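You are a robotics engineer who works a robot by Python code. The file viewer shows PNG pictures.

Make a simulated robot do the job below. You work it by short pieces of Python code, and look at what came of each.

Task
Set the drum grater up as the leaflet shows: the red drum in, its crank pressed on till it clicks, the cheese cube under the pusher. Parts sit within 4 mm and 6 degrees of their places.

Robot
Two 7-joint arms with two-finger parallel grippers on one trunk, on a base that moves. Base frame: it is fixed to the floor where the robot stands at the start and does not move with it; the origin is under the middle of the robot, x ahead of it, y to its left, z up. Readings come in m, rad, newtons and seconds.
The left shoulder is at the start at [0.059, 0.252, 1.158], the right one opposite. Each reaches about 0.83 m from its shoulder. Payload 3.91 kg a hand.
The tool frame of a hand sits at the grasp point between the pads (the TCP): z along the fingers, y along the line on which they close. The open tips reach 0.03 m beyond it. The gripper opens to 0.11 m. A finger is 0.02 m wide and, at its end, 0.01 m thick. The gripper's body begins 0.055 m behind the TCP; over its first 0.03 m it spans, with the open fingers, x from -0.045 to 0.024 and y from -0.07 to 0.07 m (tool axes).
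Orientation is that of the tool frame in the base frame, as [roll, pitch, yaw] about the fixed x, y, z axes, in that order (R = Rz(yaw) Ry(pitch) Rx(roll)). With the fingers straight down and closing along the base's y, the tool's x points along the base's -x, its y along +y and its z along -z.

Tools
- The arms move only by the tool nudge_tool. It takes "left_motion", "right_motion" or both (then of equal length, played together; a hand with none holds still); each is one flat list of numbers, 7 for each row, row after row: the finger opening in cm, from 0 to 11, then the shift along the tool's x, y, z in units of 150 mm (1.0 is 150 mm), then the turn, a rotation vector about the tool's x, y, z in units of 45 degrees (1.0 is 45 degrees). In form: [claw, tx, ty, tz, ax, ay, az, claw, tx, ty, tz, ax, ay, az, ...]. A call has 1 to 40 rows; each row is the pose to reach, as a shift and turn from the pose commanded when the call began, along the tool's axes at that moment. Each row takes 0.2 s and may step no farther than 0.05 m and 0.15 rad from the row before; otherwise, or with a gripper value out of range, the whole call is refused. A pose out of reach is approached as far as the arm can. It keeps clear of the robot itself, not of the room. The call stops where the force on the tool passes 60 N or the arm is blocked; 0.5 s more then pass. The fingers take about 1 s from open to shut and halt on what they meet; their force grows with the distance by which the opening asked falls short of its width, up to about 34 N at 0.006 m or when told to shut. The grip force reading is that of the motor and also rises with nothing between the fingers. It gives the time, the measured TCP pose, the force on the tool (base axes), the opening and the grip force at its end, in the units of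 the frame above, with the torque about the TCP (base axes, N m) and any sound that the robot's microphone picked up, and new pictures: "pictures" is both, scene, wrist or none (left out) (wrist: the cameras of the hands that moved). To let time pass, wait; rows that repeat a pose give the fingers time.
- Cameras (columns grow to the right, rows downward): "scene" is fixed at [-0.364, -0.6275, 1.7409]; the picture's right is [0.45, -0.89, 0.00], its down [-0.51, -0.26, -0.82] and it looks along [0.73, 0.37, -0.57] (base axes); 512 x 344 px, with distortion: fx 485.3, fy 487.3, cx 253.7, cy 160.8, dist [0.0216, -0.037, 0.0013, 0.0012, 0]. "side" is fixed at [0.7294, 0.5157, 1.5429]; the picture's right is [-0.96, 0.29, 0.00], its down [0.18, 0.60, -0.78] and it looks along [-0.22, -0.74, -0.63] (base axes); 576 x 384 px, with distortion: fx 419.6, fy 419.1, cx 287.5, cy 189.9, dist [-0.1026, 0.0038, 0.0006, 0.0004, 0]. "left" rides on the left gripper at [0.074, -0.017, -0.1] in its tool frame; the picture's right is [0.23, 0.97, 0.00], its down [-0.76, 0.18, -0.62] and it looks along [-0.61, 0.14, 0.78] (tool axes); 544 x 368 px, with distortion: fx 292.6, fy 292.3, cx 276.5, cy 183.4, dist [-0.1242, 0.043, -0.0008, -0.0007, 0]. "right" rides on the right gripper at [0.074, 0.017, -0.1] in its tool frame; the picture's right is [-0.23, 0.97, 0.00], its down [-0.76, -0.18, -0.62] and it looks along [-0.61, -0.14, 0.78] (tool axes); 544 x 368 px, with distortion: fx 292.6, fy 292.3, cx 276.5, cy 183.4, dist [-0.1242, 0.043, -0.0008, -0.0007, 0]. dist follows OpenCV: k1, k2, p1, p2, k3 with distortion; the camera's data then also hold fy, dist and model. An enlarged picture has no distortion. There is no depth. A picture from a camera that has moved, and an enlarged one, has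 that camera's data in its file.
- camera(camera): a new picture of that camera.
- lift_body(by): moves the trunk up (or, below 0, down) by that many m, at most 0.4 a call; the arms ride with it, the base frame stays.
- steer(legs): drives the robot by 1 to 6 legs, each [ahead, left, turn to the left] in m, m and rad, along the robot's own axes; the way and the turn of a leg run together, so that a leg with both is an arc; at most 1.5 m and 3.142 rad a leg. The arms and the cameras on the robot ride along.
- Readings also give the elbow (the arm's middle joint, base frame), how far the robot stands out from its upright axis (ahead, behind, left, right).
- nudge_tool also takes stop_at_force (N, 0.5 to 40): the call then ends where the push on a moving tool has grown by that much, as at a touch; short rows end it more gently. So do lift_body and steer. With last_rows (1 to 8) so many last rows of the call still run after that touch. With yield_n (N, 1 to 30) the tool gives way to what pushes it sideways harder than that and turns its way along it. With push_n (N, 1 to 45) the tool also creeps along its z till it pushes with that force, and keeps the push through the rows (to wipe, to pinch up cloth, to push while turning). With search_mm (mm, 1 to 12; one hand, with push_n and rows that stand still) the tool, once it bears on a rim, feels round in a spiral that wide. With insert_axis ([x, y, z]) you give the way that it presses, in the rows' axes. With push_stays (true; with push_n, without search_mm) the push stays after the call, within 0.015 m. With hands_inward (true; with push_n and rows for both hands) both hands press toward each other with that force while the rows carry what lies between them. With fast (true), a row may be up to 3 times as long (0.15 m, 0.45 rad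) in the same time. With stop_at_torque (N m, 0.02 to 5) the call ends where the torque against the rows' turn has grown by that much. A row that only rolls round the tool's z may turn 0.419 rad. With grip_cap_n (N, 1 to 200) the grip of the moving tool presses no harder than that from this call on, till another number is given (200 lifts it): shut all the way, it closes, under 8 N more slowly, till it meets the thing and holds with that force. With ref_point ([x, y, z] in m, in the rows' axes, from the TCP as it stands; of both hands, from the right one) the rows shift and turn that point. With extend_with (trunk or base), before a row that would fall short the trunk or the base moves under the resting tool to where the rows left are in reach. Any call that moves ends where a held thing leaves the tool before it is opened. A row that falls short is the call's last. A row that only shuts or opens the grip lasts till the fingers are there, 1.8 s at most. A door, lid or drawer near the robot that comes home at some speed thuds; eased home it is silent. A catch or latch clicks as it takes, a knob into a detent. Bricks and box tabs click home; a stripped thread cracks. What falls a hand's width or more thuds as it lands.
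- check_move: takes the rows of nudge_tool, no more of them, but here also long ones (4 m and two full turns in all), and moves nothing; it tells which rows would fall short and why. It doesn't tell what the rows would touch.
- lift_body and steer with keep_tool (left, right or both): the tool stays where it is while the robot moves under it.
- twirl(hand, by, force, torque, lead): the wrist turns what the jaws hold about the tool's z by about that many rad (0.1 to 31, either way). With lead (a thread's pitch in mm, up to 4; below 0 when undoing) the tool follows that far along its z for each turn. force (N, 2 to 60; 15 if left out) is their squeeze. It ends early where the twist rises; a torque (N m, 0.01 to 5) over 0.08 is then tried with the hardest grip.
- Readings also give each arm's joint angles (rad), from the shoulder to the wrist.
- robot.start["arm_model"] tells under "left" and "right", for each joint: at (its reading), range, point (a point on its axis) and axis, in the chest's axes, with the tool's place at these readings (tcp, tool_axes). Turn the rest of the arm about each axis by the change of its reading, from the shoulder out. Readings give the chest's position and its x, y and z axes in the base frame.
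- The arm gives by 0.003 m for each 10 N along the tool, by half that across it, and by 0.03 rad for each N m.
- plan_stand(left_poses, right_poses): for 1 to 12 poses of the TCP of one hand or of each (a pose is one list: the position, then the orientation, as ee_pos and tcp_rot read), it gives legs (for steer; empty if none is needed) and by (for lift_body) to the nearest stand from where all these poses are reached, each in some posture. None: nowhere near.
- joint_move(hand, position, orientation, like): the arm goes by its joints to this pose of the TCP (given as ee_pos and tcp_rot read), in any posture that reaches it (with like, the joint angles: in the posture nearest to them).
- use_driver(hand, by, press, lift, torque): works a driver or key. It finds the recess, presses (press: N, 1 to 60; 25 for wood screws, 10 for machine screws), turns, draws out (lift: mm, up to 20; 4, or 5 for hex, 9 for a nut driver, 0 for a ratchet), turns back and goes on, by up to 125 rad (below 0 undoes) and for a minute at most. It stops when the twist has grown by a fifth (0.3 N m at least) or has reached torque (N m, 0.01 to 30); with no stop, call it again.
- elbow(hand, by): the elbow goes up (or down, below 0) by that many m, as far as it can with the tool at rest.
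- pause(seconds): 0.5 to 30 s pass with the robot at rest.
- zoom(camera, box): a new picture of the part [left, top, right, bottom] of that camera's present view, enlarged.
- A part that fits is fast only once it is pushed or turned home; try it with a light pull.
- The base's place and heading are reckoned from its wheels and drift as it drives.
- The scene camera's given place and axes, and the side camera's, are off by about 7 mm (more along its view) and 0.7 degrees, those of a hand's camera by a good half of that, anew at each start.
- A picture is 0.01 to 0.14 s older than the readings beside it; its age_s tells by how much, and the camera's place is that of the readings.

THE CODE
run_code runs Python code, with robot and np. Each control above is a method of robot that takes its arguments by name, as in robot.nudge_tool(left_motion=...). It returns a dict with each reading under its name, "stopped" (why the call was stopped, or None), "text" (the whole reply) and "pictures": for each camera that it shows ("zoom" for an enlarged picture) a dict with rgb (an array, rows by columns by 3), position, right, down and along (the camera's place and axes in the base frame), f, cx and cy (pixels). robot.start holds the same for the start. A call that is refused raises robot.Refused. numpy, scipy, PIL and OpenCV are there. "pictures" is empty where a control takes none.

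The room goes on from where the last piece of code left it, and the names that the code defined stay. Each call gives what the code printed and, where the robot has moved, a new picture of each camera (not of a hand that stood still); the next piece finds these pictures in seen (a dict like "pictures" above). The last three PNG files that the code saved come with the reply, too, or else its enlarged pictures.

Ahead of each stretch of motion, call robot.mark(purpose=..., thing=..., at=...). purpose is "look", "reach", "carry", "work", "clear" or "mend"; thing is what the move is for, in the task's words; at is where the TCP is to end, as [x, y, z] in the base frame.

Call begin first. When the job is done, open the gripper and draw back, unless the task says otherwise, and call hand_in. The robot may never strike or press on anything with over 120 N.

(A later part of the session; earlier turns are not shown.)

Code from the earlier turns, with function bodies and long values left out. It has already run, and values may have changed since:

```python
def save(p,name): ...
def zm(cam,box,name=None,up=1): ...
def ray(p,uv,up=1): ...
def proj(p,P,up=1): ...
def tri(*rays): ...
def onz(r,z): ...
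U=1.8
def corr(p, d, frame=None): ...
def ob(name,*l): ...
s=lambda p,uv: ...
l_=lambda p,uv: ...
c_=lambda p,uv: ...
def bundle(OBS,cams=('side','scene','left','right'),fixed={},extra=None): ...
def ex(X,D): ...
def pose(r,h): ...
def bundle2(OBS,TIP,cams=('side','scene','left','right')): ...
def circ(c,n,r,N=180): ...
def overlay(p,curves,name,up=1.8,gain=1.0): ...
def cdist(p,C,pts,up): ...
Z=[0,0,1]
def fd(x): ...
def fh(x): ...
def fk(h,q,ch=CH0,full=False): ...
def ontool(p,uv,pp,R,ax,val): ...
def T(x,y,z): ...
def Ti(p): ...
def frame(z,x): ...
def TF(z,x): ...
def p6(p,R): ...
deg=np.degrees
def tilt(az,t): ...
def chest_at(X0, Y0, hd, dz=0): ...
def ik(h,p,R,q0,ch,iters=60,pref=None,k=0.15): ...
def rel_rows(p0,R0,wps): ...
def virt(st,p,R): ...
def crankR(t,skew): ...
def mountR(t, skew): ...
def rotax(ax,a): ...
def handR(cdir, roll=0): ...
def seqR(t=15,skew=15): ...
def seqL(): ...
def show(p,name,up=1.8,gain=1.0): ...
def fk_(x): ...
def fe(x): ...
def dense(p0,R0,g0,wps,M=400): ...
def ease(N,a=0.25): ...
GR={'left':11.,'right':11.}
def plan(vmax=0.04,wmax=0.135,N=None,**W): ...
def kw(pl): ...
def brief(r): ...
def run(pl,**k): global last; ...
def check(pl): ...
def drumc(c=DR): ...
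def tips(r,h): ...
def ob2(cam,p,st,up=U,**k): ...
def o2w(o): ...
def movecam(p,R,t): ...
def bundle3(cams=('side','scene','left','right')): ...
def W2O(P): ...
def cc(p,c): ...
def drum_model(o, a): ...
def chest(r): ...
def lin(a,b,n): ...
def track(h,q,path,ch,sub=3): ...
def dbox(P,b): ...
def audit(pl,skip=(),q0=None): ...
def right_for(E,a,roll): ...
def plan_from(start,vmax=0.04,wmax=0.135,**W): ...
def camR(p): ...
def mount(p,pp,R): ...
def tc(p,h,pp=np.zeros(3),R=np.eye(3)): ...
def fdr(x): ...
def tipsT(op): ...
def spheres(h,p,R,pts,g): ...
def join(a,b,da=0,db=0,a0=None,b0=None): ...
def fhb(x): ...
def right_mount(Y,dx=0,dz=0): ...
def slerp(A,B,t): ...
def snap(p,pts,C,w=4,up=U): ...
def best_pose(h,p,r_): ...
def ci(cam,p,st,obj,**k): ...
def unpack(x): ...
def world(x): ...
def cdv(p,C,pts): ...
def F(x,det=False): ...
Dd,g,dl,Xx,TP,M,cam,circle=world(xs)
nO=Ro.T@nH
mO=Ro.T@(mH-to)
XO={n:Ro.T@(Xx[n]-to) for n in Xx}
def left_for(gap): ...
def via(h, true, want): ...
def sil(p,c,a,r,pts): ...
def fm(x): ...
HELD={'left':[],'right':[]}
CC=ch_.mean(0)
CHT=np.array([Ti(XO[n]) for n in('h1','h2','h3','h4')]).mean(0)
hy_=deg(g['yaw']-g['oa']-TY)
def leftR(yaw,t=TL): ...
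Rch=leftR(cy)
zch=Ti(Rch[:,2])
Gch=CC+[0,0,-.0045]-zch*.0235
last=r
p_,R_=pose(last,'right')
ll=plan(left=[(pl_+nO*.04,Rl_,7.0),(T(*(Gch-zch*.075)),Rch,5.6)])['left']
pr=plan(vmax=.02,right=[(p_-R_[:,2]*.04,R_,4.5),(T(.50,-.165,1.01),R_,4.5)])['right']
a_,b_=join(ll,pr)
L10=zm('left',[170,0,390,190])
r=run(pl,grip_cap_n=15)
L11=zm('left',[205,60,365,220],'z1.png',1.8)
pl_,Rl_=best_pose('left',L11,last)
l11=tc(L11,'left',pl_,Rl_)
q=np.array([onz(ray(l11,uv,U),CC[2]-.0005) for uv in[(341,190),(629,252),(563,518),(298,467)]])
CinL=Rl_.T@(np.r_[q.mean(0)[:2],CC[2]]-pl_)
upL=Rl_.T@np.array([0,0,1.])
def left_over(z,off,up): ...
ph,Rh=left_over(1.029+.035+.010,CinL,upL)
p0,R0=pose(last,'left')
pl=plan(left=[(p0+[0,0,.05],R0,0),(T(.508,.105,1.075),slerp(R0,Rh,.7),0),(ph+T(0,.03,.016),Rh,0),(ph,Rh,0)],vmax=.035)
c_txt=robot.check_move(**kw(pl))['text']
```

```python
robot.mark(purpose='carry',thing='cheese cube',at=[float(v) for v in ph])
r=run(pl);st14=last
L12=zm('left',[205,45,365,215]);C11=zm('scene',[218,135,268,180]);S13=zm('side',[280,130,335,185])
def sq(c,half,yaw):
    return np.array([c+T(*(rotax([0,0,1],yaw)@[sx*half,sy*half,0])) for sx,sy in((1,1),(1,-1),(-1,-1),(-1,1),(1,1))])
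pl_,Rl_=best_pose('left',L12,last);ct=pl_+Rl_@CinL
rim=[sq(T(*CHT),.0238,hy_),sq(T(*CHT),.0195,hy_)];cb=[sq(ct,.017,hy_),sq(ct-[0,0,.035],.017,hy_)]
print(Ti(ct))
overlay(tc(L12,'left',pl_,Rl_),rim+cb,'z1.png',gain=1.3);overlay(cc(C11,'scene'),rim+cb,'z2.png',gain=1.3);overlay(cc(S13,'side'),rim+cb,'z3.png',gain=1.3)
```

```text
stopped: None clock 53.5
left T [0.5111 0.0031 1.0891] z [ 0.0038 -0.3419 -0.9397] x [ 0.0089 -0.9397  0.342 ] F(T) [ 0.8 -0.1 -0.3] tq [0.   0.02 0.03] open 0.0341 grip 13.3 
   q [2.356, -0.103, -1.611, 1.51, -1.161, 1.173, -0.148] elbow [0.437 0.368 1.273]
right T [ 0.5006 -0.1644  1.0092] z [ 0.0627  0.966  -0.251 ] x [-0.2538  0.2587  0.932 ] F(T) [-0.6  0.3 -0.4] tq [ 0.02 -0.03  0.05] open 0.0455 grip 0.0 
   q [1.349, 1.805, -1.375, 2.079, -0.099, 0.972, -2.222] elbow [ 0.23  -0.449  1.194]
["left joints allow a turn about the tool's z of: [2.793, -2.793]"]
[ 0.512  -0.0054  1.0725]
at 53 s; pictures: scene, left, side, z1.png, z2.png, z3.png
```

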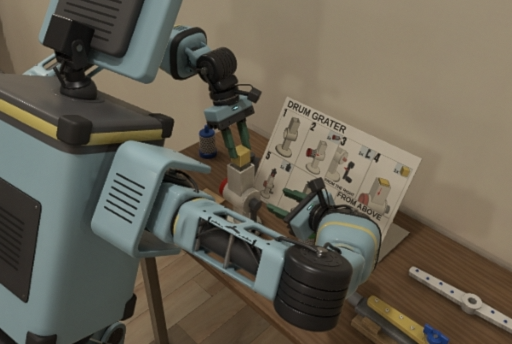

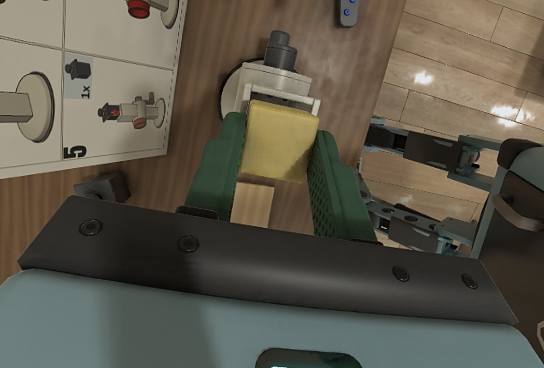

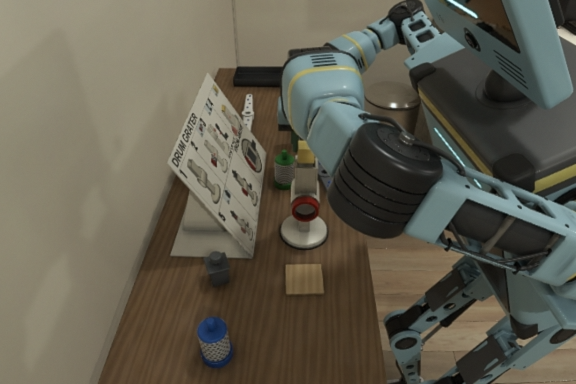

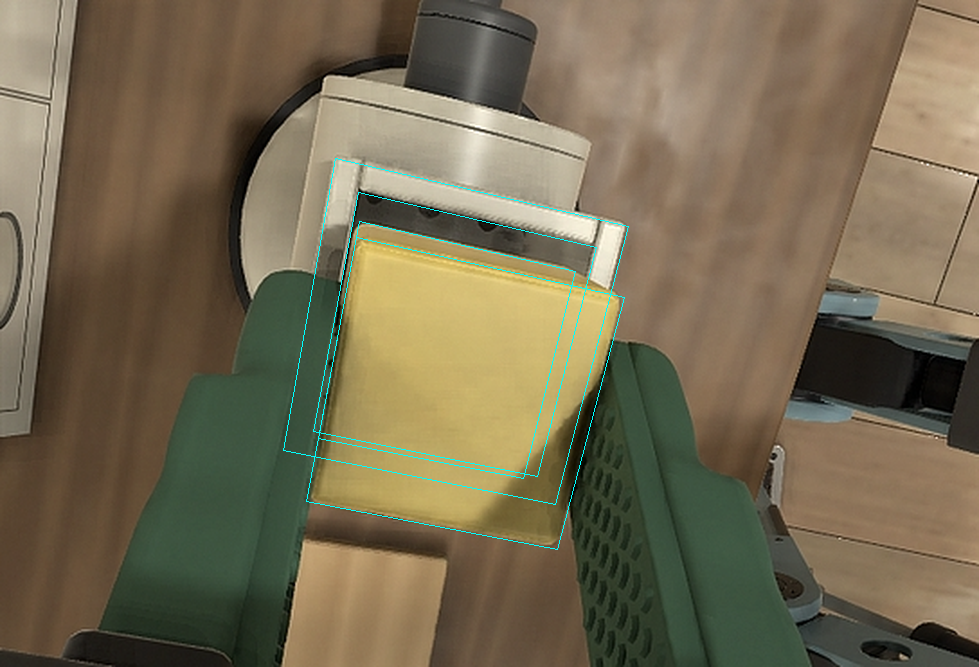

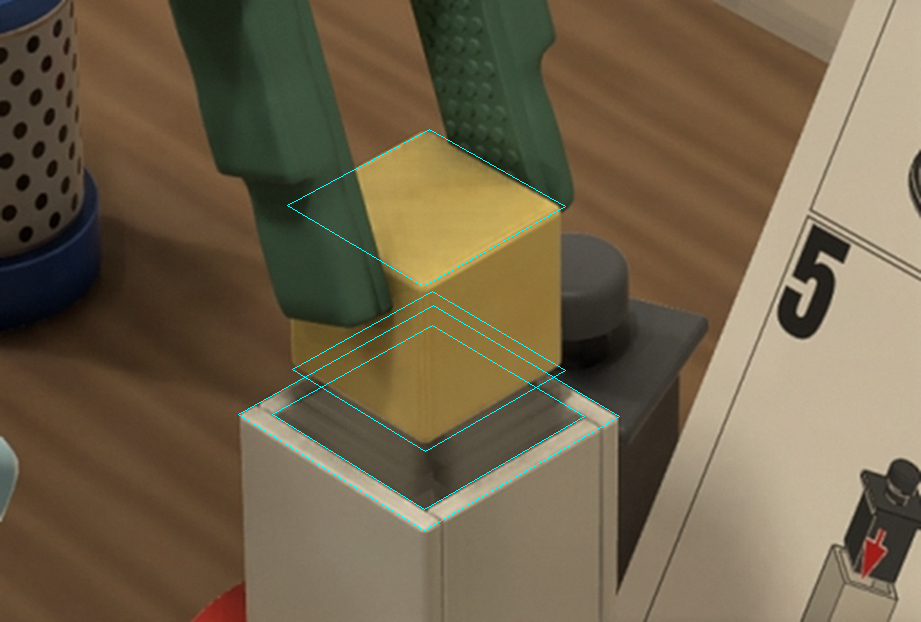

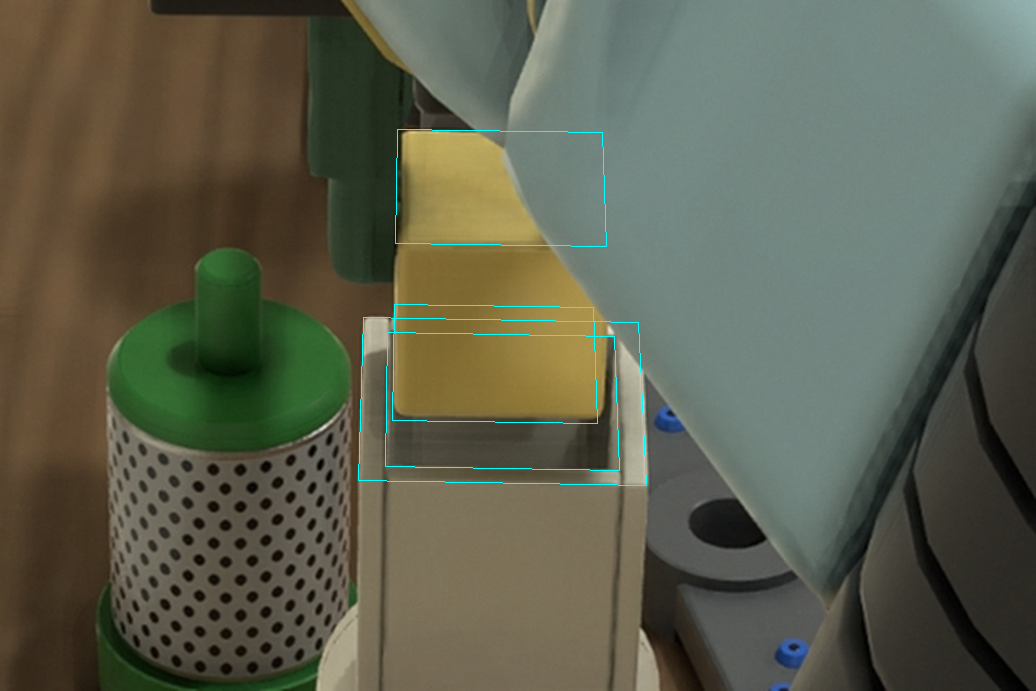

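```python
p0,R0=pose(last,'left');lat=T(-.001,-.0013,0)
rows=[(p0+lat+[0,0,-s],R0,0) for s in(.003,.008,.014,.020,.026)]
robot.mark(purpose='carry',thing='cheese cube',at=[float(v) for v in rows[-1][0]])
r=run({'left':rows},stop_at_force=3)
if r['stopped'] is None:
    p0,R0=pose(last,'left')
    robot.mark(purpose='clear',thing='cheese cube',at=[float(v) for v in p0])
    r=run({'left':[(p0,R0,4.8)]})
st15=last
L13=zm('left',[205,45,365,215]);show(L13,'z1.png',gain=1.5)
```

```text
stopped: None clock 55.0
left T [0.5094 0.0021 1.0651] z [ 0.0058 -0.3438 -0.939 ] x [ 0.0089 -0.939   0.3438] F(T) [-0.2  0.9 -0.4] tq [ 0.02 -0.02  0.02] open 0.0341 grip 13.5 
   q [2.323, -0.108, -1.646, 1.534, -1.199, 1.129, -0.133] elbow [0.441 0.37  1.264]
right T [ 0.5007 -0.1644  1.0092] z [ 0.0627  0.966  -0.251 ] x [-0.2538  0.2587  0.932 ] F(T) [ 0.1 -0.3 -0.2] tq [ 0.05 -0.02 -0.01] open 0.0455 grip 0.0 
   q [1.349, 1.805, -1.375, 2.079, -0.099, 0.972, -2.222] elbow [ 0.23  -0.449  1.194]
["left joints allow a turn about the tool's z of: [2.793, -2.269]"]
stopped: None clock 55.5
left T [0.5093 0.0021 1.065 ] z [ 0.0058 -0.3438 -0.939 ] x [ 0.0089 -0.939   0.3438] F(T) [0.3 0.2 0.5] tq [ 0.01 -0.01 -0.02] open 0.048 grip 0.0 
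   q [2.321, -0.108, -1.646, 1.532, -1.199, 1.129, -0.133] elbow [0.441 0.37  1.264]
right T [ 0.5006 -0.1644  1.0092] z [ 0.0627  0.966  -0.251 ] x [-0.2538  0.2587  0.932 ] F(T) [-0.3  0.1 -0.2] tq [-0.02  0.02  0.02] open 0.0455 grip 0.1 
   q [1.349, 1.805, -1.375, 2.079, -0.099, 0.972, -2.222] elbow [ 0.23  -0.449  1.194]
["left joints allow a turn about the tool's z of: [2.793, -2.269]"]
at 56 s; pictures: scene, left, side, z1.png
```

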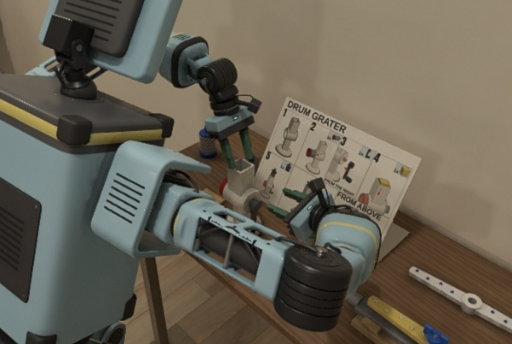

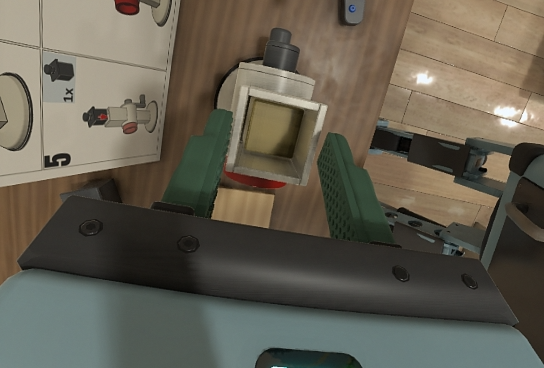

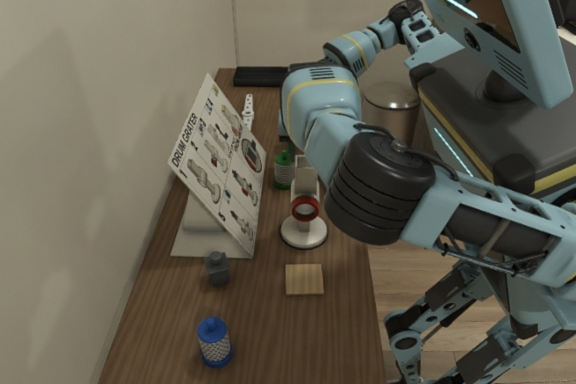

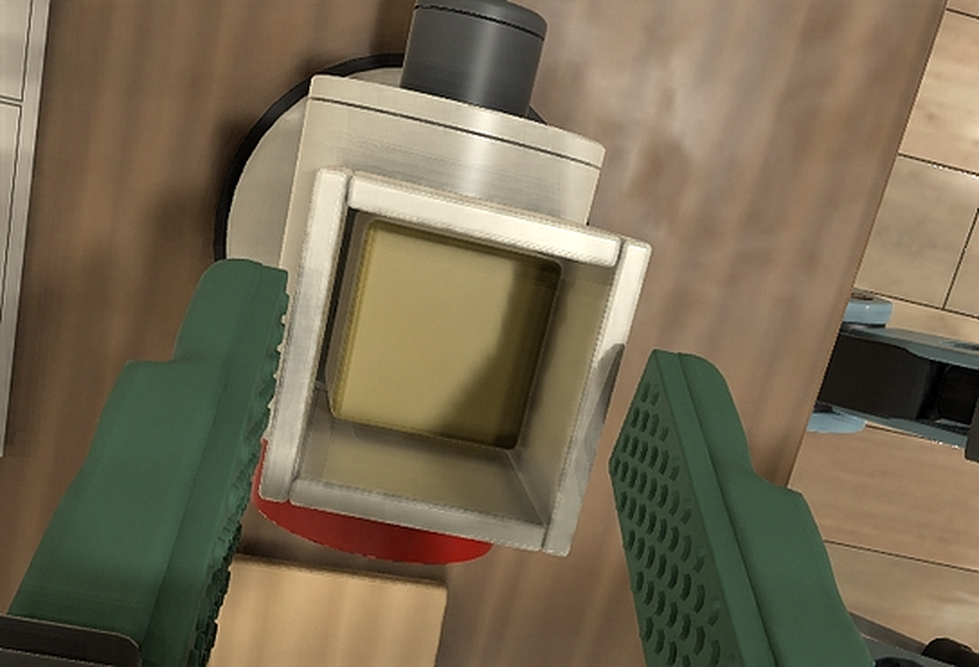

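```python
pl_,Rl_=best_pose('left',L13,last);l13=tc(L13,'left',pl_,Rl_)
for z in(.99,.995,1.0):
    q=np.array([Ti(onz(ray(l13,uv,U),z)) for uv in[(371,219),(562,264),(515,450),(331,418)]]);print(z,q.mean(0),np.linalg.norm(q-np.roll(q,1,0),axis=1))
HELD['left']=[]
LEAF=np.array([[.624+(.775-.624)*s,y,.822+(1.085-.822)*s] for s in np.linspace(0,1,30) for y in np.linspace(-.335,.085,40)])
PK=np.array([.6932,.1447,.889]);Rpu=leftR(22.8);zp=Ti(Rpu[:,2]);Gp=PK-zp*.0235
p0,R0=pose(last,'left')
pl=plan(left=[(p0+T(.004,.012,.016),R0,4.8),(T(.60,.125,1.04),slerp(R0,Rpu,.7),4.8),(T(*(Gp-zp*.055)),Rpu,4.6),(T(*Gp),Rpu,4.4)],vmax=.03)
audit(pl,skip=('cheese',));audit({'left':pl['left'][2:]},skip=('cheese',));c_txt=robot.check_move(**kw(pl))['text'];print(len(pl['left']),c_txt)
print(np.array([Ti(p) for p,R,_ in pl['left']]))
```

```text
0.99 [ 0.5083 -0.0054  0.99  ] [0.0353 0.034  0.0342 0.0341]
0.995 [ 0.5088 -0.006   0.995 ] [0.0345 0.0331 0.0333 0.0333]
1.0 [ 0.5093 -0.0067  1.    ] [0.0336 0.0323 0.0324 0.0324]
left {'chute': (0.012, 'finger', 0), 'housing': (0.069, 'finger', 0), 'pusher': (-0.012, 'finger', 15), 'table': (0.06, 'finger', 16), 'leaf': (0.026, 'cam', 16)} margin 0.30 j2 end elbow [0.454 0.427 1.158] [ 2.01  0.06 -1.84  1.14 -1.33  1.   -0.32]
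left {'chute': (0.021, 'finger', 0), 'pusher': (-0.012, 'finger', 13), 'table': (0.06, 'finger', 14), 'leaf': (0.026, 'cam', 14)} margin 0.35 j2 end elbow [0.454 0.427 1.159] [ 2.02  0.06 -1.84  1.14 -1.33  1.   -0.32]
17 every row is in reach
[[0.5101 0.005  1.0701]
 [0.5123 0.0115 1.0799]
 [0.5176 0.0228 1.0805]
 [0.5278 0.0409 1.0774]
 [0.5422 0.0629 1.0712]
 [0.5588 0.085  1.0629]
 [0.5767 0.1051 1.0533]
 [0.5946 0.1212 1.0431]
 [0.6134 0.1332 1.0322]
 [0.6358 0.1457 1.0182]
 [0.6577 0.1572 1.0017]
 [0.6749 0.1657 0.9833]
 [0.6827 0.1694 0.9638]
 [0.6848 0.166  0.9441]
 [0.6875 0.1595 0.9275]
 [0.6893 0.1544 0.9163]
 [0.6901 0.1521 0.9111]]
at 56 s; pictures: scene, side
```

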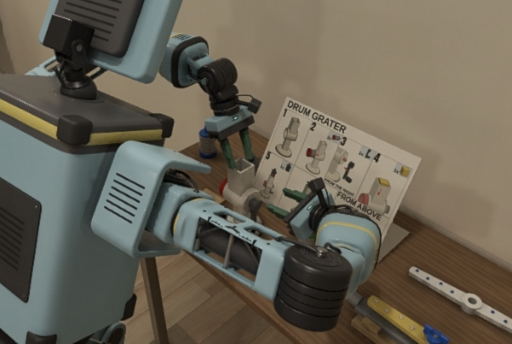

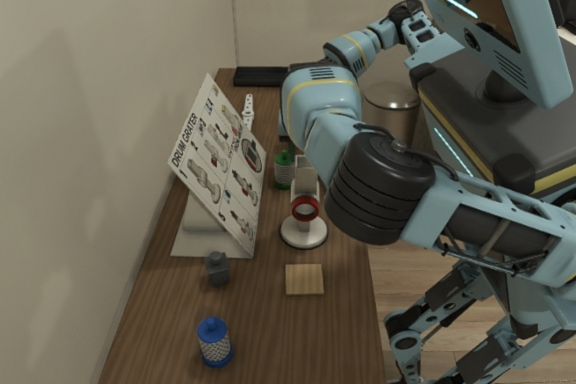

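```python
robot.mark(purpose='reach',thing='pusher',at=[float(v) for v in T(*Gp)])
r=run(pl);st16=last
L14=zm('left',[190,50,380,235])
pl_,Rl_=best_pose('left',L14,last)
pm_=[sq(T(.6932,.1447,.8745),.0233,22.8),circ(T(.6932,.1447,.8965),Z,.012)]
overlay(tc(L14,'left',pl_,Rl_),pm_,'z1.png',gain=1.8)
```

```text
stopped: None clock 59.4
left T [0.6884 0.1515 0.9128] z [ 0.1308 -0.3149 -0.9401] x [ 0.3621 -0.8675  0.341 ] F(T) [-0.9  0.1  0.9] tq [-0.04 -0.    0.  ] open 0.0456 grip 0.1 
   q [2.04, 0.058, -1.857, 1.152, -1.306, 0.997, -0.323] elbow [0.455 0.427 1.161]
right T [ 0.5006 -0.1644  1.0092] z [ 0.0627  0.966  -0.251 ] x [-0.2538  0.2587  0.932 ] F(T) [-0.3 -0.  -0.2] tq [ 0.01  0.03 -0.01] open 0.0455 grip 0.0 
   q [1.354, 1.813, -1.367, 2.086, -0.098, 0.974, -2.215] elbow [ 0.231 -0.454  1.192]
["left joints allow a turn about the tool's z of: [2.618, -3.665]"]
at 59 s; pictures: scene, left, side, z1.png
```

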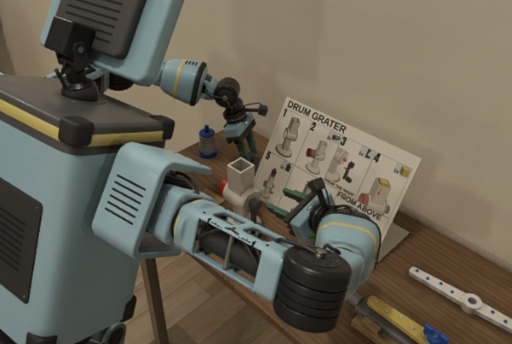

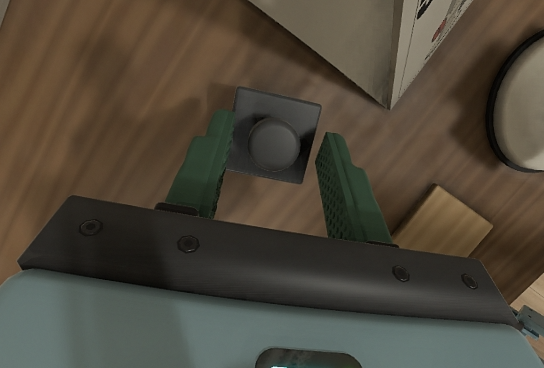

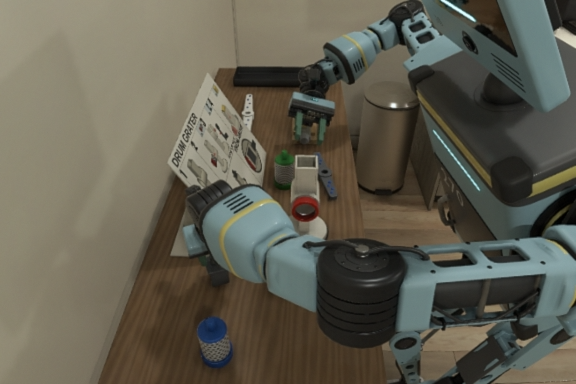

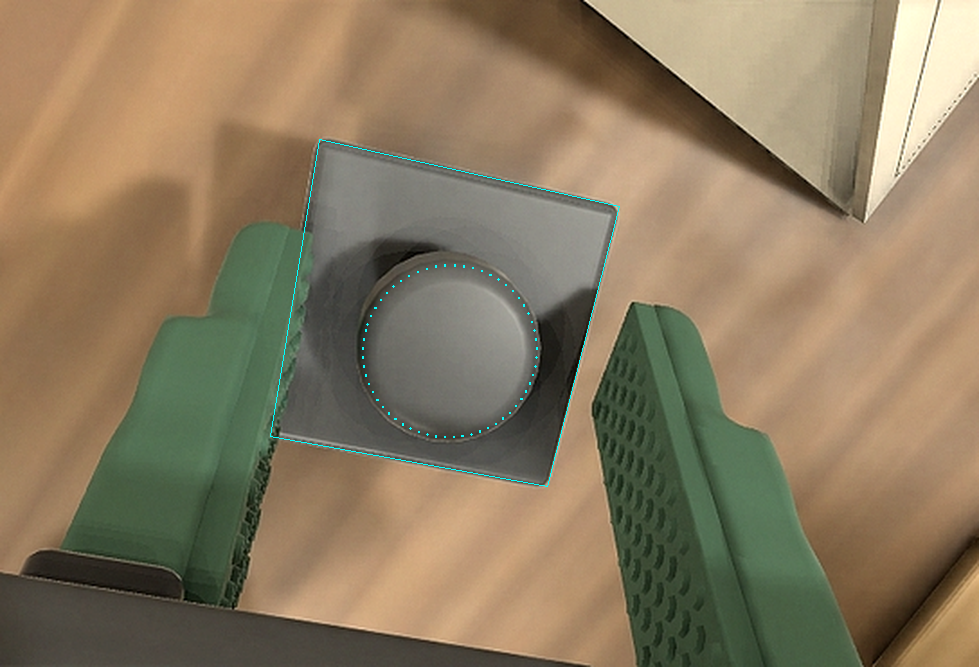

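```python
off=Rl_.T@(T(*PK)-pl_);print(off)
p0,R0=pose(last,'left');pg=p0+R0@np.array([0,off[1],0])+[0,0,-.001]
robot.mark(purpose='reach',thing='pusher',at=[float(v) for v in pg])
r=run({'left':[(pg,R0,3.6),(pg,R0,0)]},grip_cap_n=28);st17=last
L15=zm('left',[205,60,365,220]);show(L15,'z1.png',gain=1.9)
```

```text
[-0.0002 -0.002   0.025 ]
stopped: None clock 60.5
left T [0.6918 0.151  0.9108] z [ 0.1311 -0.3148 -0.9401] x [ 0.363  -0.8672  0.341 ] F(T) [-0.1 -0.4 -0.6] tq [-0.01  0.03 -0.01] open 0.0243 grip 26.3 
   q [2.035, 0.051, -1.854, 1.136, -1.304, 1.0, -0.333] elbow [0.456 0.427 1.159]
right T [ 0.5006 -0.1644  1.0092] z [ 0.0627  0.966  -0.251 ] x [-0.2538  0.2587  0.932 ] F(T) [ 0.3 -0.1  0.4] tq [ 0.    0.   -0.03] open 0.0455 grip 0.1 
   q [1.354, 1.813, -1.367, 2.086, -0.098, 0.974, -2.215] elbow [ 0.231 -0.454  1.192]
["left joints allow a turn about the tool's z of: [2.618, -3.665]"]
at 61 s; pictures: scene, left, side, z1.png
```

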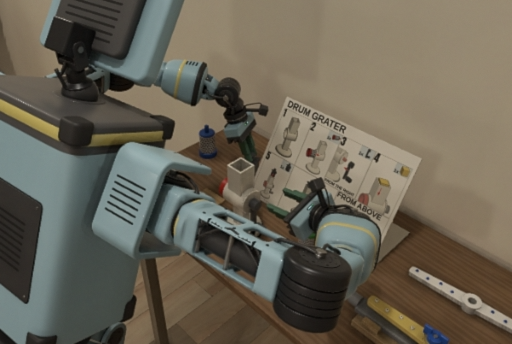

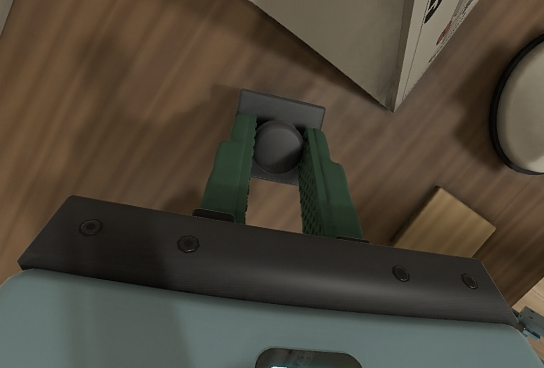

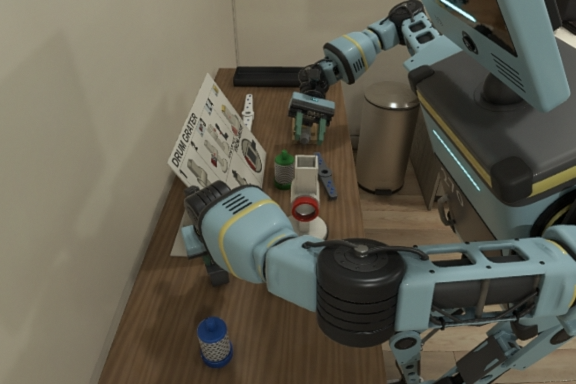

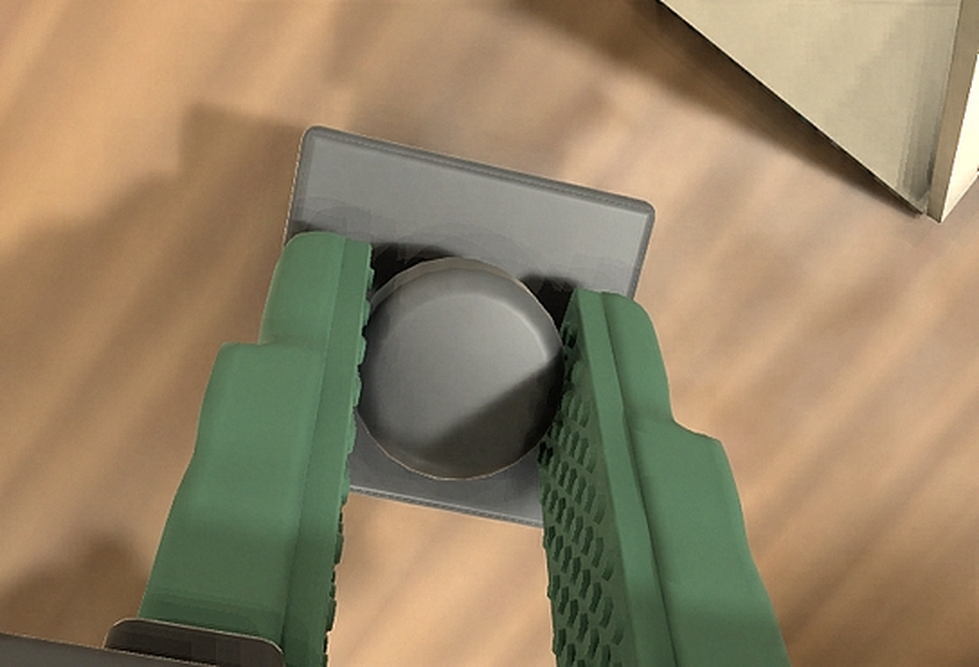

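```python
pl_,Rl_=best_pose('left',L15,last);l15=tc(L15,'left',pl_,Rl_)
a0,a1=[Ti(onz(ray(l15,uv,U),.8735)) for uv in[(305,123),(658,202)]];b0,b1=[Ti(onz(ray(l15,uv,U),.8735)) for uv in[(352,491),(540,526)]]
e1=(a0-a1)/np.linalg.norm(a0-a1);py=deg(np.arctan2(e1[1],e1[0]));e2=np.array([-e1[1],e1[0],0]);wd=((b0+b1-a0-a1)/2)@e2
pc=(a0+a1)/2+e2*wd/2;print(py,deg(np.arctan2(*(b0-b1)[[1,0]])),np.linalg.norm(a0-a1),wd,pc)
PinL=Rl_.T@(T(pc[0],pc[1],.8204)-pl_);upL=Rl_.T@np.array([0,0,1.]);eL=Rl_.T@T(*e1);print(PinL,upL,eL)
HELD['left']=[(PinL+upL*.018,.028,'pusher'),(PinL+upL*.05,.033,'pusher')]
def left_push(z):
    R=TF([0,0,1],tilt(hy_,90))@frame(upL,eL).T
    return T(CHT[0],CHT[1],z)-R@PinL,R
ph,Rh=left_push(1.029+.009);print(Ti(ph),Ti(Rh[:,2]))
p0,R0=pose(last,'left')
pl=plan(left=[(p0+T(-.004,0,.05),R0,0),(T(.61,.11,1.11),slerp(R0,Rh,.6),0),(ph+T(.022,.022,.018),Rh,0),(ph,Rh,0)],vmax=.035)
audit(pl,skip=('cheese','table','pusher'));c_txt=robot.check_move(**kw(pl))['text'];print(len(pl['left']),c_txt);assert 'every row' in c_txt
print(np.array([Ti(p+R@PinL) for p,R,_ in pl['left']]))
```

```text
22.84960886714405 22.546656427457943 0.047358854525012484 0.04744353510118246 [0.6948 0.1445 0.8735]
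[-0.0241 -0.      0.0884] [ 0.3404  0.0015 -0.9403] [-0.0024 -1.     -0.0024]
[0.5107 0.0007 1.1294] [-0.0007 -0.3404 -0.9403]
left {'chute': (-0.001, 'pusher', 15), 'housing': (0.058, 'pusher', 15), 'collar': (0.069, 'pusher', 15), 'leaf': (0.025, 'pusher', 3)} margin 0.29 j2 end elbow [0.429 0.363 1.294] [ 2.44 -0.11 -1.57  1.45 -1.07  1.23 -0.19]
16 every row is in reach
[[ 0.6945  0.1443  0.8259]
 [ 0.6936  0.1446  0.8399]
 [ 0.6916  0.1443  0.8611]
 [ 0.6872  0.1427  0.8885]
 [ 0.6776  0.1382  0.9188]
 [ 0.6639  0.1315  0.9488]
 [ 0.6476  0.1231  0.9766]
 [ 0.6299  0.1135  1.0002]
 [ 0.6123  0.1033  1.0177]
 [ 0.5942  0.0884  1.031 ]
 [ 0.5746  0.0659  1.0431]
 [ 0.5544  0.0407  1.052 ]
 [ 0.5358  0.0188  1.0559]
 [ 0.5227  0.0052  1.0512]
 [ 0.5143 -0.0031  1.0423]
 [ 0.5105 -0.0068  1.038 ]]
at 61 s; pictures: scene, side
```

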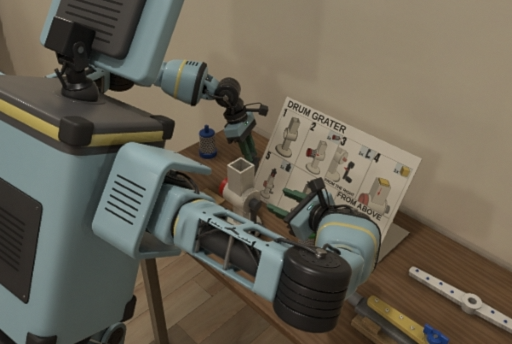

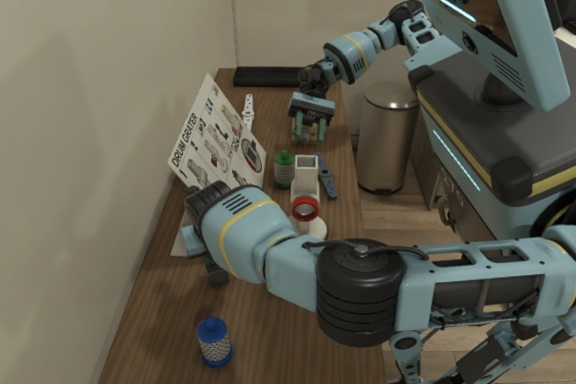

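```python
robot.mark(purpose='carry',thing='pusher',at=[float(v) for v in ph])
r=run(pl);st18=last
L16=zm('left',[205,45,365,215]);C12=zm('scene',[218,135,268,180]);S14=zm('side',[280,130,335,185])
pl_,Rl_=best_pose('left',L16,last);pb=pl_+Rl_@PinL;ey_=Ti(Rl_@eL);yw=deg(np.arctan2(ey_[1],ey_[0]))
print(Ti(pb),yw,Ti(Rl_@upL))
cb=[sq(pb,.0184,yw),sq(pb+Rl_@upL*.0535,.0236,yw)]
overlay(tc(L16,'left',pl_,Rl_),rim+cb,'z1.png',gain=1.3);overlay(cc(C12,'scene'),rim+cb,'z2.png',gain=1.5);overlay(cc(S14,'side'),rim+cb,'z3.png',gain=1.5)
```

```text
stopped: None clock 64.1
left T [0.5111 0.0012 1.1307] z [-0.0028 -0.3401 -0.9404] x [ 0.0023 -0.9404  0.3401] F(T) [-0.9  1.2 -0.6] tq [0.03 0.01 0.01] open 0.0243 grip 27.3 
   q [2.428, -0.115, -1.566, 1.44, -1.077, 1.241, -0.192] elbow [0.429 0.362 1.295]
right T [ 0.5006 -0.1643  1.0092] z [ 0.0627  0.966  -0.251 ] x [-0.2538  0.2587  0.932 ] F(T) [ 0.6 -0.1  0.3] tq [-0.03 -0.02 -0.01] open 0.0455 grip 0.0 
   q [1.353, 1.81, -1.37, 2.084, -0.098, 0.974, -2.218] elbow [ 0.23  -0.447  1.195]
["left joints allow a turn about the tool's z of: [2.793, -2.967]"]
[ 0.5115 -0.006   1.0398] 0.3092809530475124 [ 0.0019 -0.      1.    ]
at 64 s; pictures: scene, left, side, z1.png, z2.png, z3.png
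```

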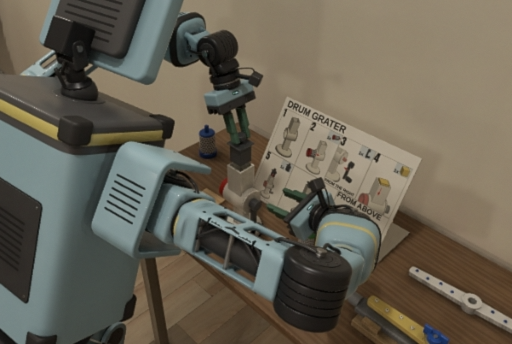

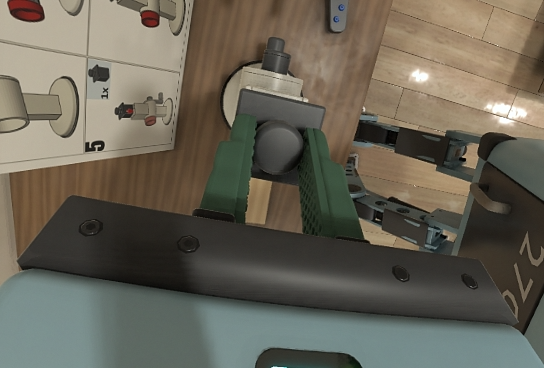

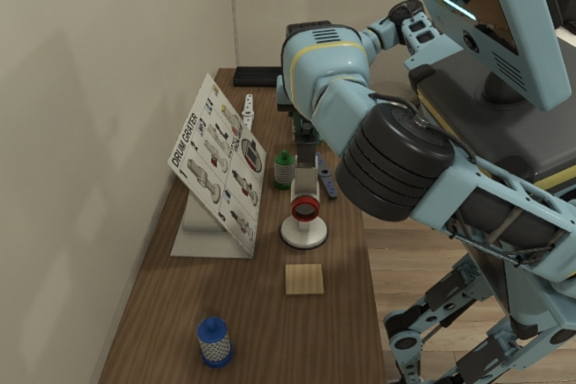

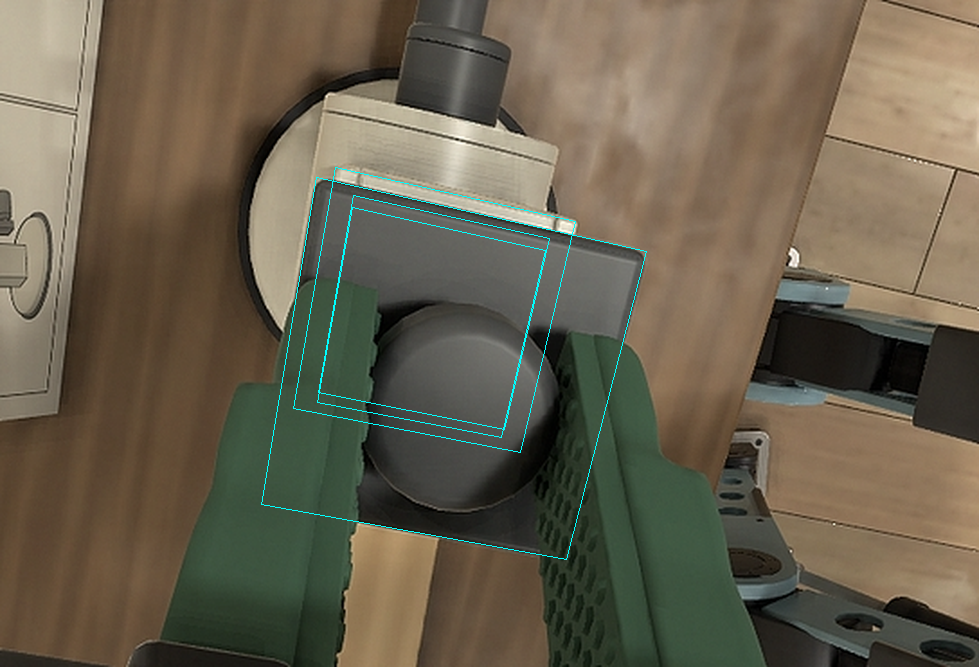

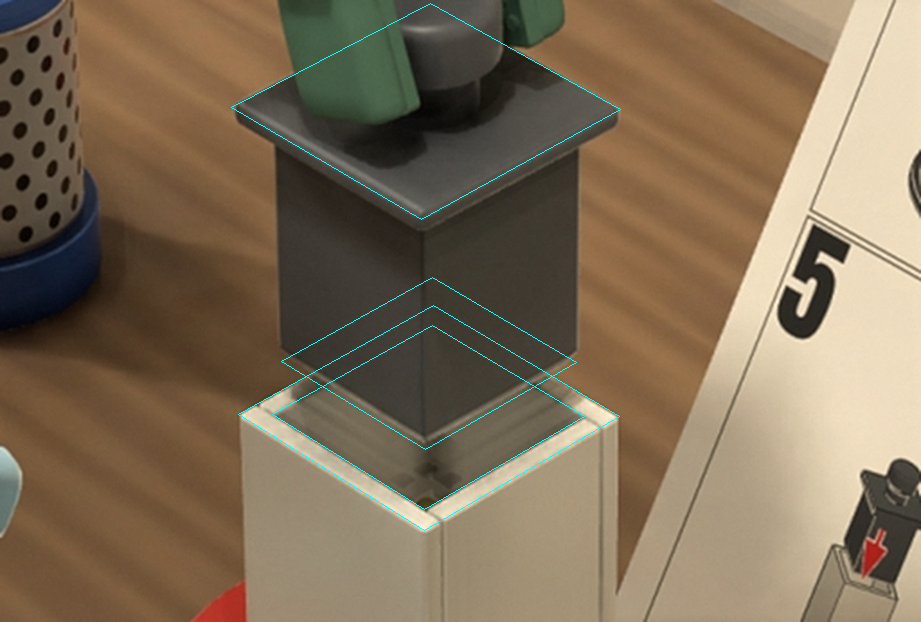

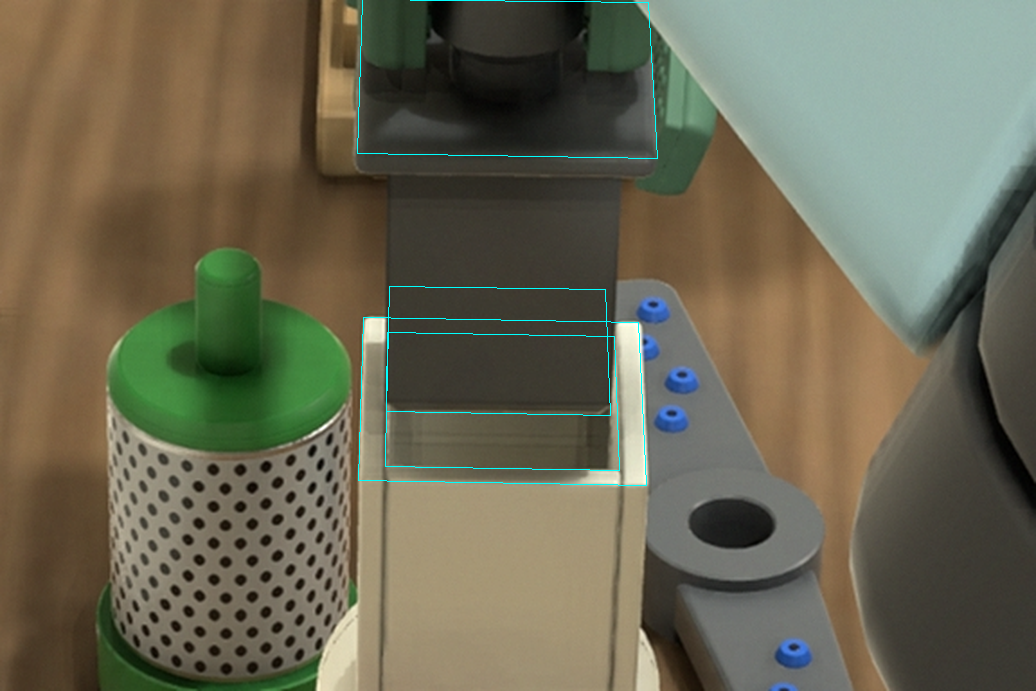

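```python
p0,R0=pose(last,'left');lat=T(-.0010,-.0008,0)
rows=[(p0+lat+[0,0,-s],R0,0) for s in(.003,.008,.015,.022,.029,.036,.042,.047,.052)]
robot.mark(purpose='carry',thing='pusher',at=[float(v) for v in p0+lat+[0,0,-.047]])
r=run({'left':rows},stop_at_force=3);st19=last
print('went',Ti(pose(last,'left')[0]-p0),'foot',Ti(pose(last,'left')[0]+pose(last,'left')[1]@PinL))
C13=zm('scene',[218,135,278,200]);show(C13,'z1.png',gain=1.5)
```

```text
stopped: stopped in row 8 (left hand): the force on the tool changed by as much as was asked; the commanded pose now lies on the row's line, as far along as the tool got clock 66.6
left T [0.5111 0.0004 1.0915] z [-0.0084 -0.3392 -0.9407] x [ 0.006  -0.9407  0.3391] F(T) [-2.  -0.  -0.2] tq [-0.01  0.02  0.02] open 0.0243 grip 27.1 
   q [2.372, -0.119, -1.616, 1.484, -1.131, 1.176, -0.169] elbow [0.437 0.363 1.276]
right T [ 0.5006 -0.1644  1.0092] z [ 0.0627  0.966  -0.251 ] x [-0.2538  0.2587  0.932 ] F(T) [ 0.5 -0.2 -0.4] tq [0.   0.   0.01] open 0.0455 grip 0.1 
   q [1.353, 1.81, -1.37, 2.084, -0.098, 0.974, -2.218] elbow [ 0.23  -0.447  1.195]
["left joints allow a turn about the tool's z of: [2.793, -2.443]", "stopped in row 8 (left hand): the force on the tool changed by as much as was asked; the commanded pose now lies on the row's line, as far along as the tool got"]
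went [-0.0001 -0.0008 -0.0392] foot [ 0.5102 -0.0069  1.0001]
at 67 s; pictures: scene, left, side, z1.png
```

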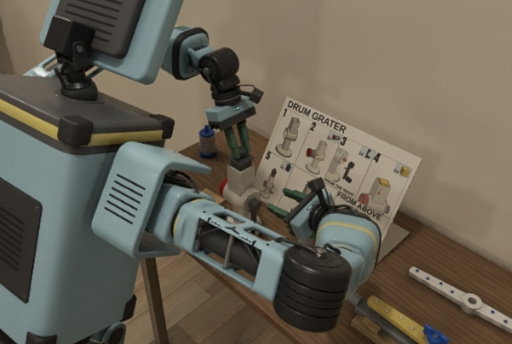

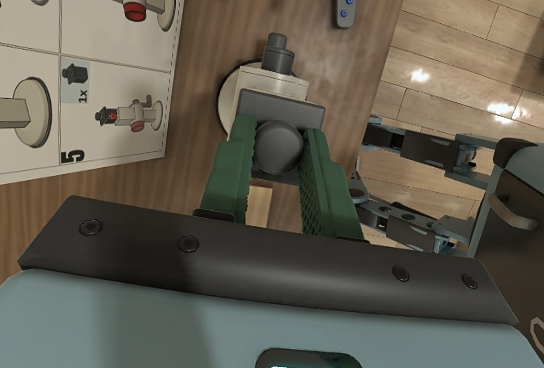

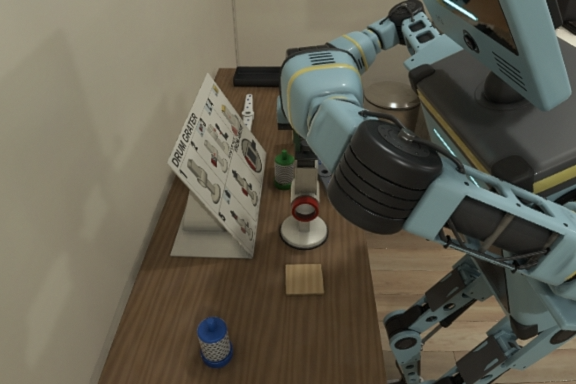

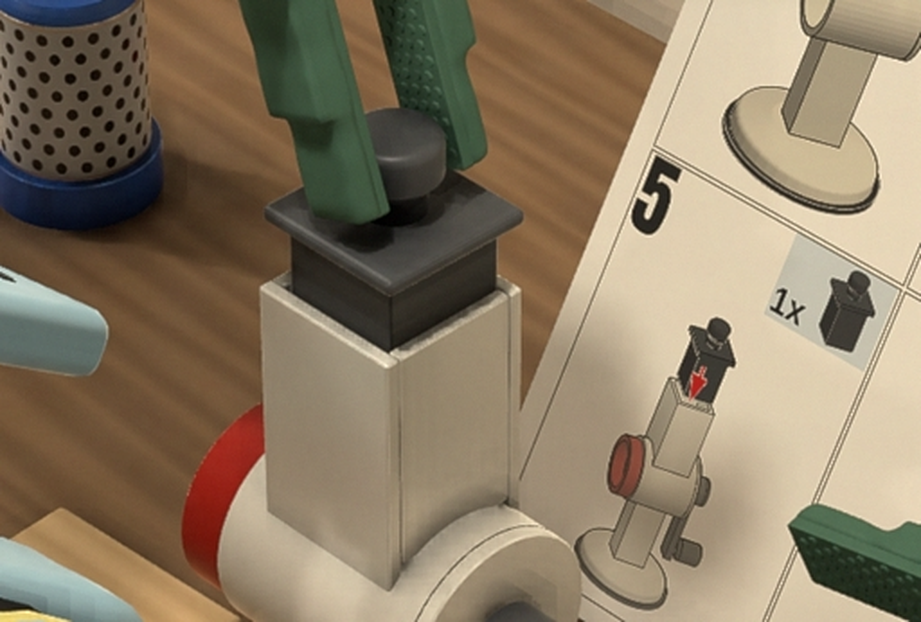

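```python
p0,R0=pose(last,'left');lat=T(-.0007,0,0)
rows=[(p0+lat+[0,0,-s],R0,0) for s in(.001,.004,.007,.009,.011)]
robot.mark(purpose='carry',thing='pusher',at=[float(v) for v in p0+lat+[0,0,-.007]])
r=run({'left':rows},stop_at_force=4);st20=last
print('went',Ti(pose(last,'left')[0]-p0),'foot',Ti(pose(last,'left')[0]+pose(last,'left')[1]@PinL))
C14=zm('scene',[218,135,278,200]);show(C14,'z1.png',gain=1.5)
```

```text
stopped: stopped in row 4 (left hand): the force on the tool changed by as much as was asked; the commanded pose now lies on the row's line, as far along as the tool got clock 68.0
left T [0.5118 0.0008 1.0864] z [-0.0068 -0.3392 -0.9407] x [ 0.0051 -0.9407  0.3391] F(T) [0.6 0.2 0. ] tq [-0.01  0.02  0.01] open 0.0243 grip 27.3 
   q [2.365, -0.115, -1.623, 1.494, -1.14, 1.168, -0.166] elbow [0.436 0.366 1.274]
right T [ 0.5006 -0.1643  1.0092] z [ 0.0627  0.966  -0.251 ] x [-0.2538  0.2587  0.932 ] F(T) [-0.3  0.1  0.3] tq [ 0.01 -0.02  0.  ] open 0.0455 grip 0.1 
   q [1.353, 1.81, -1.37, 2.084, -0.098, 0.974, -2.218] elbow [ 0.23  -0.447  1.195]
["left joints allow a turn about the tool's z of: [2.793, -2.443]", "stopped in row 4 (left hand): the force on the tool changed by as much as was asked; the commanded pose now lies on the row's line, as far along as the tool got"]
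went [ 0.0007  0.0003 -0.0051] foot [ 0.5111 -0.0066  0.995 ]
at 68 s; pictures: scene, left, side, z1.png
```

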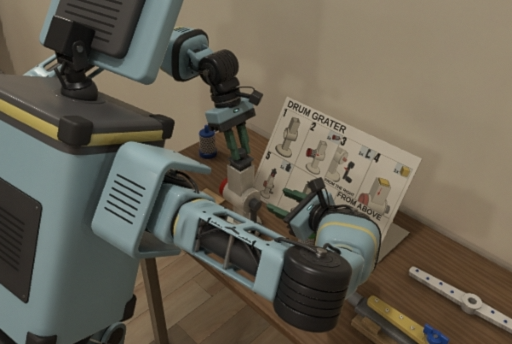

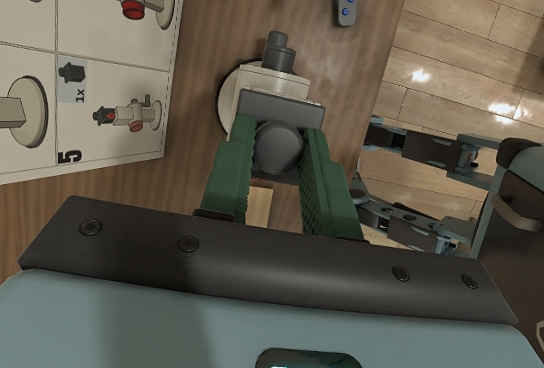

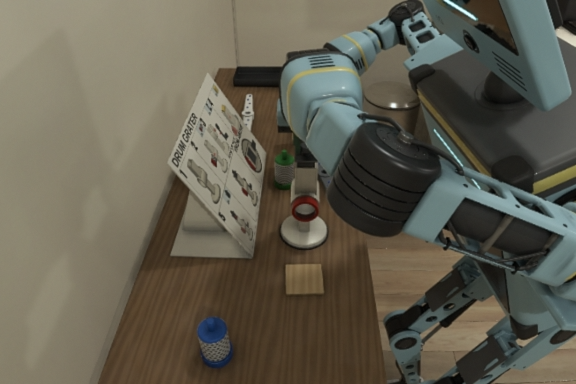

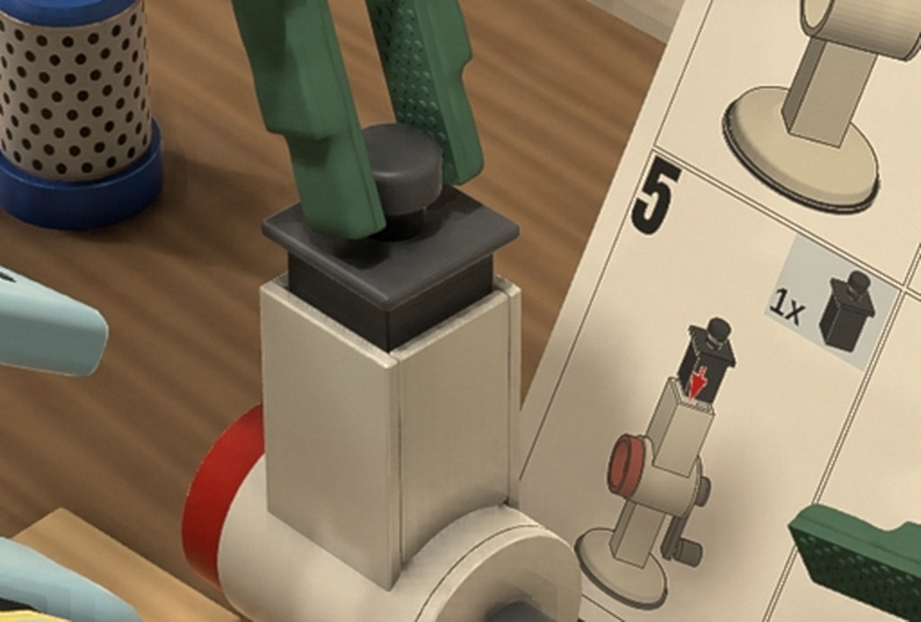

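```python
p0,R0=pose(last,'left');pe=T(.50,.16,1.15)
robot.mark(purpose='clear',thing='pusher',at=[float(v) for v in pe])
pl={'left':[(p0,R0,5.0)]};GR['left']=5.0
pl['left']+=plan(left=[(p0-R0[:,2]*.04,R0,5.0),(pe,R0,5.0)],vmax=.035)['left']
c_txt=robot.check_move(**kw(pl))['text'];print(c_txt);assert 'every row' in c_txt
r=run(pl,grip_cap_n=200);st21=last
C15=zm('scene',[210,135,290,245]);S15=zm('side',[270,130,345,250]);R13=zm('right',[200,0,370,230])
eO=mO-nO*g['L']
pb=T(CHT[0],CHT[1],.9935)
fin=[circ(mO+nO*g['hc'],nO,g['rc']),circ(mO,nO,g['rc']),circ(eO-nO*(.002+g['kh']),nO,g['kr']),sq(pb+[0,0,.0535],.0236,hy_),sq(T(*CHT),.0238,hy_)]
overlay(cc(C15,'scene'),fin,'z1.png',gain=1.4);overlay(cc(S15,'side'),fin,'z2.png',gain=1.4);show(R13,'z3.png',gain=1.2)
```

```text
every row is in reach
stopped: None clock 70.5
left T [0.5012 0.1594 1.1491] z [-0.0067 -0.3401 -0.9404] x [ 0.0051 -0.9404  0.3401] F(T) [-0.3  0.6  0.1] tq [0.02 0.02 0.03] open 0.0503 grip 0.0 
   q [2.405, 0.346, -1.525, 1.813, -1.059, 1.316, -0.253] elbow [0.401 0.513 1.291]
right T [ 0.5006 -0.1644  1.0092] z [ 0.0627  0.966  -0.251 ] x [-0.2538  0.2587  0.932 ] F(T) [-0.3  0.5 -0.5] tq [-0.01 -0.    0.  ] open 0.0455 grip 0.1 
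   q [1.349, 1.805, -1.377, 2.079, -0.099, 0.972, -2.224] elbow [ 0.229 -0.449  1.194]
["left joints allow a turn about the tool's z of: [2.793, -3.665]"]
at 70 s; pictures: scene, left, side, z1.png, z2.png, z3.png
```

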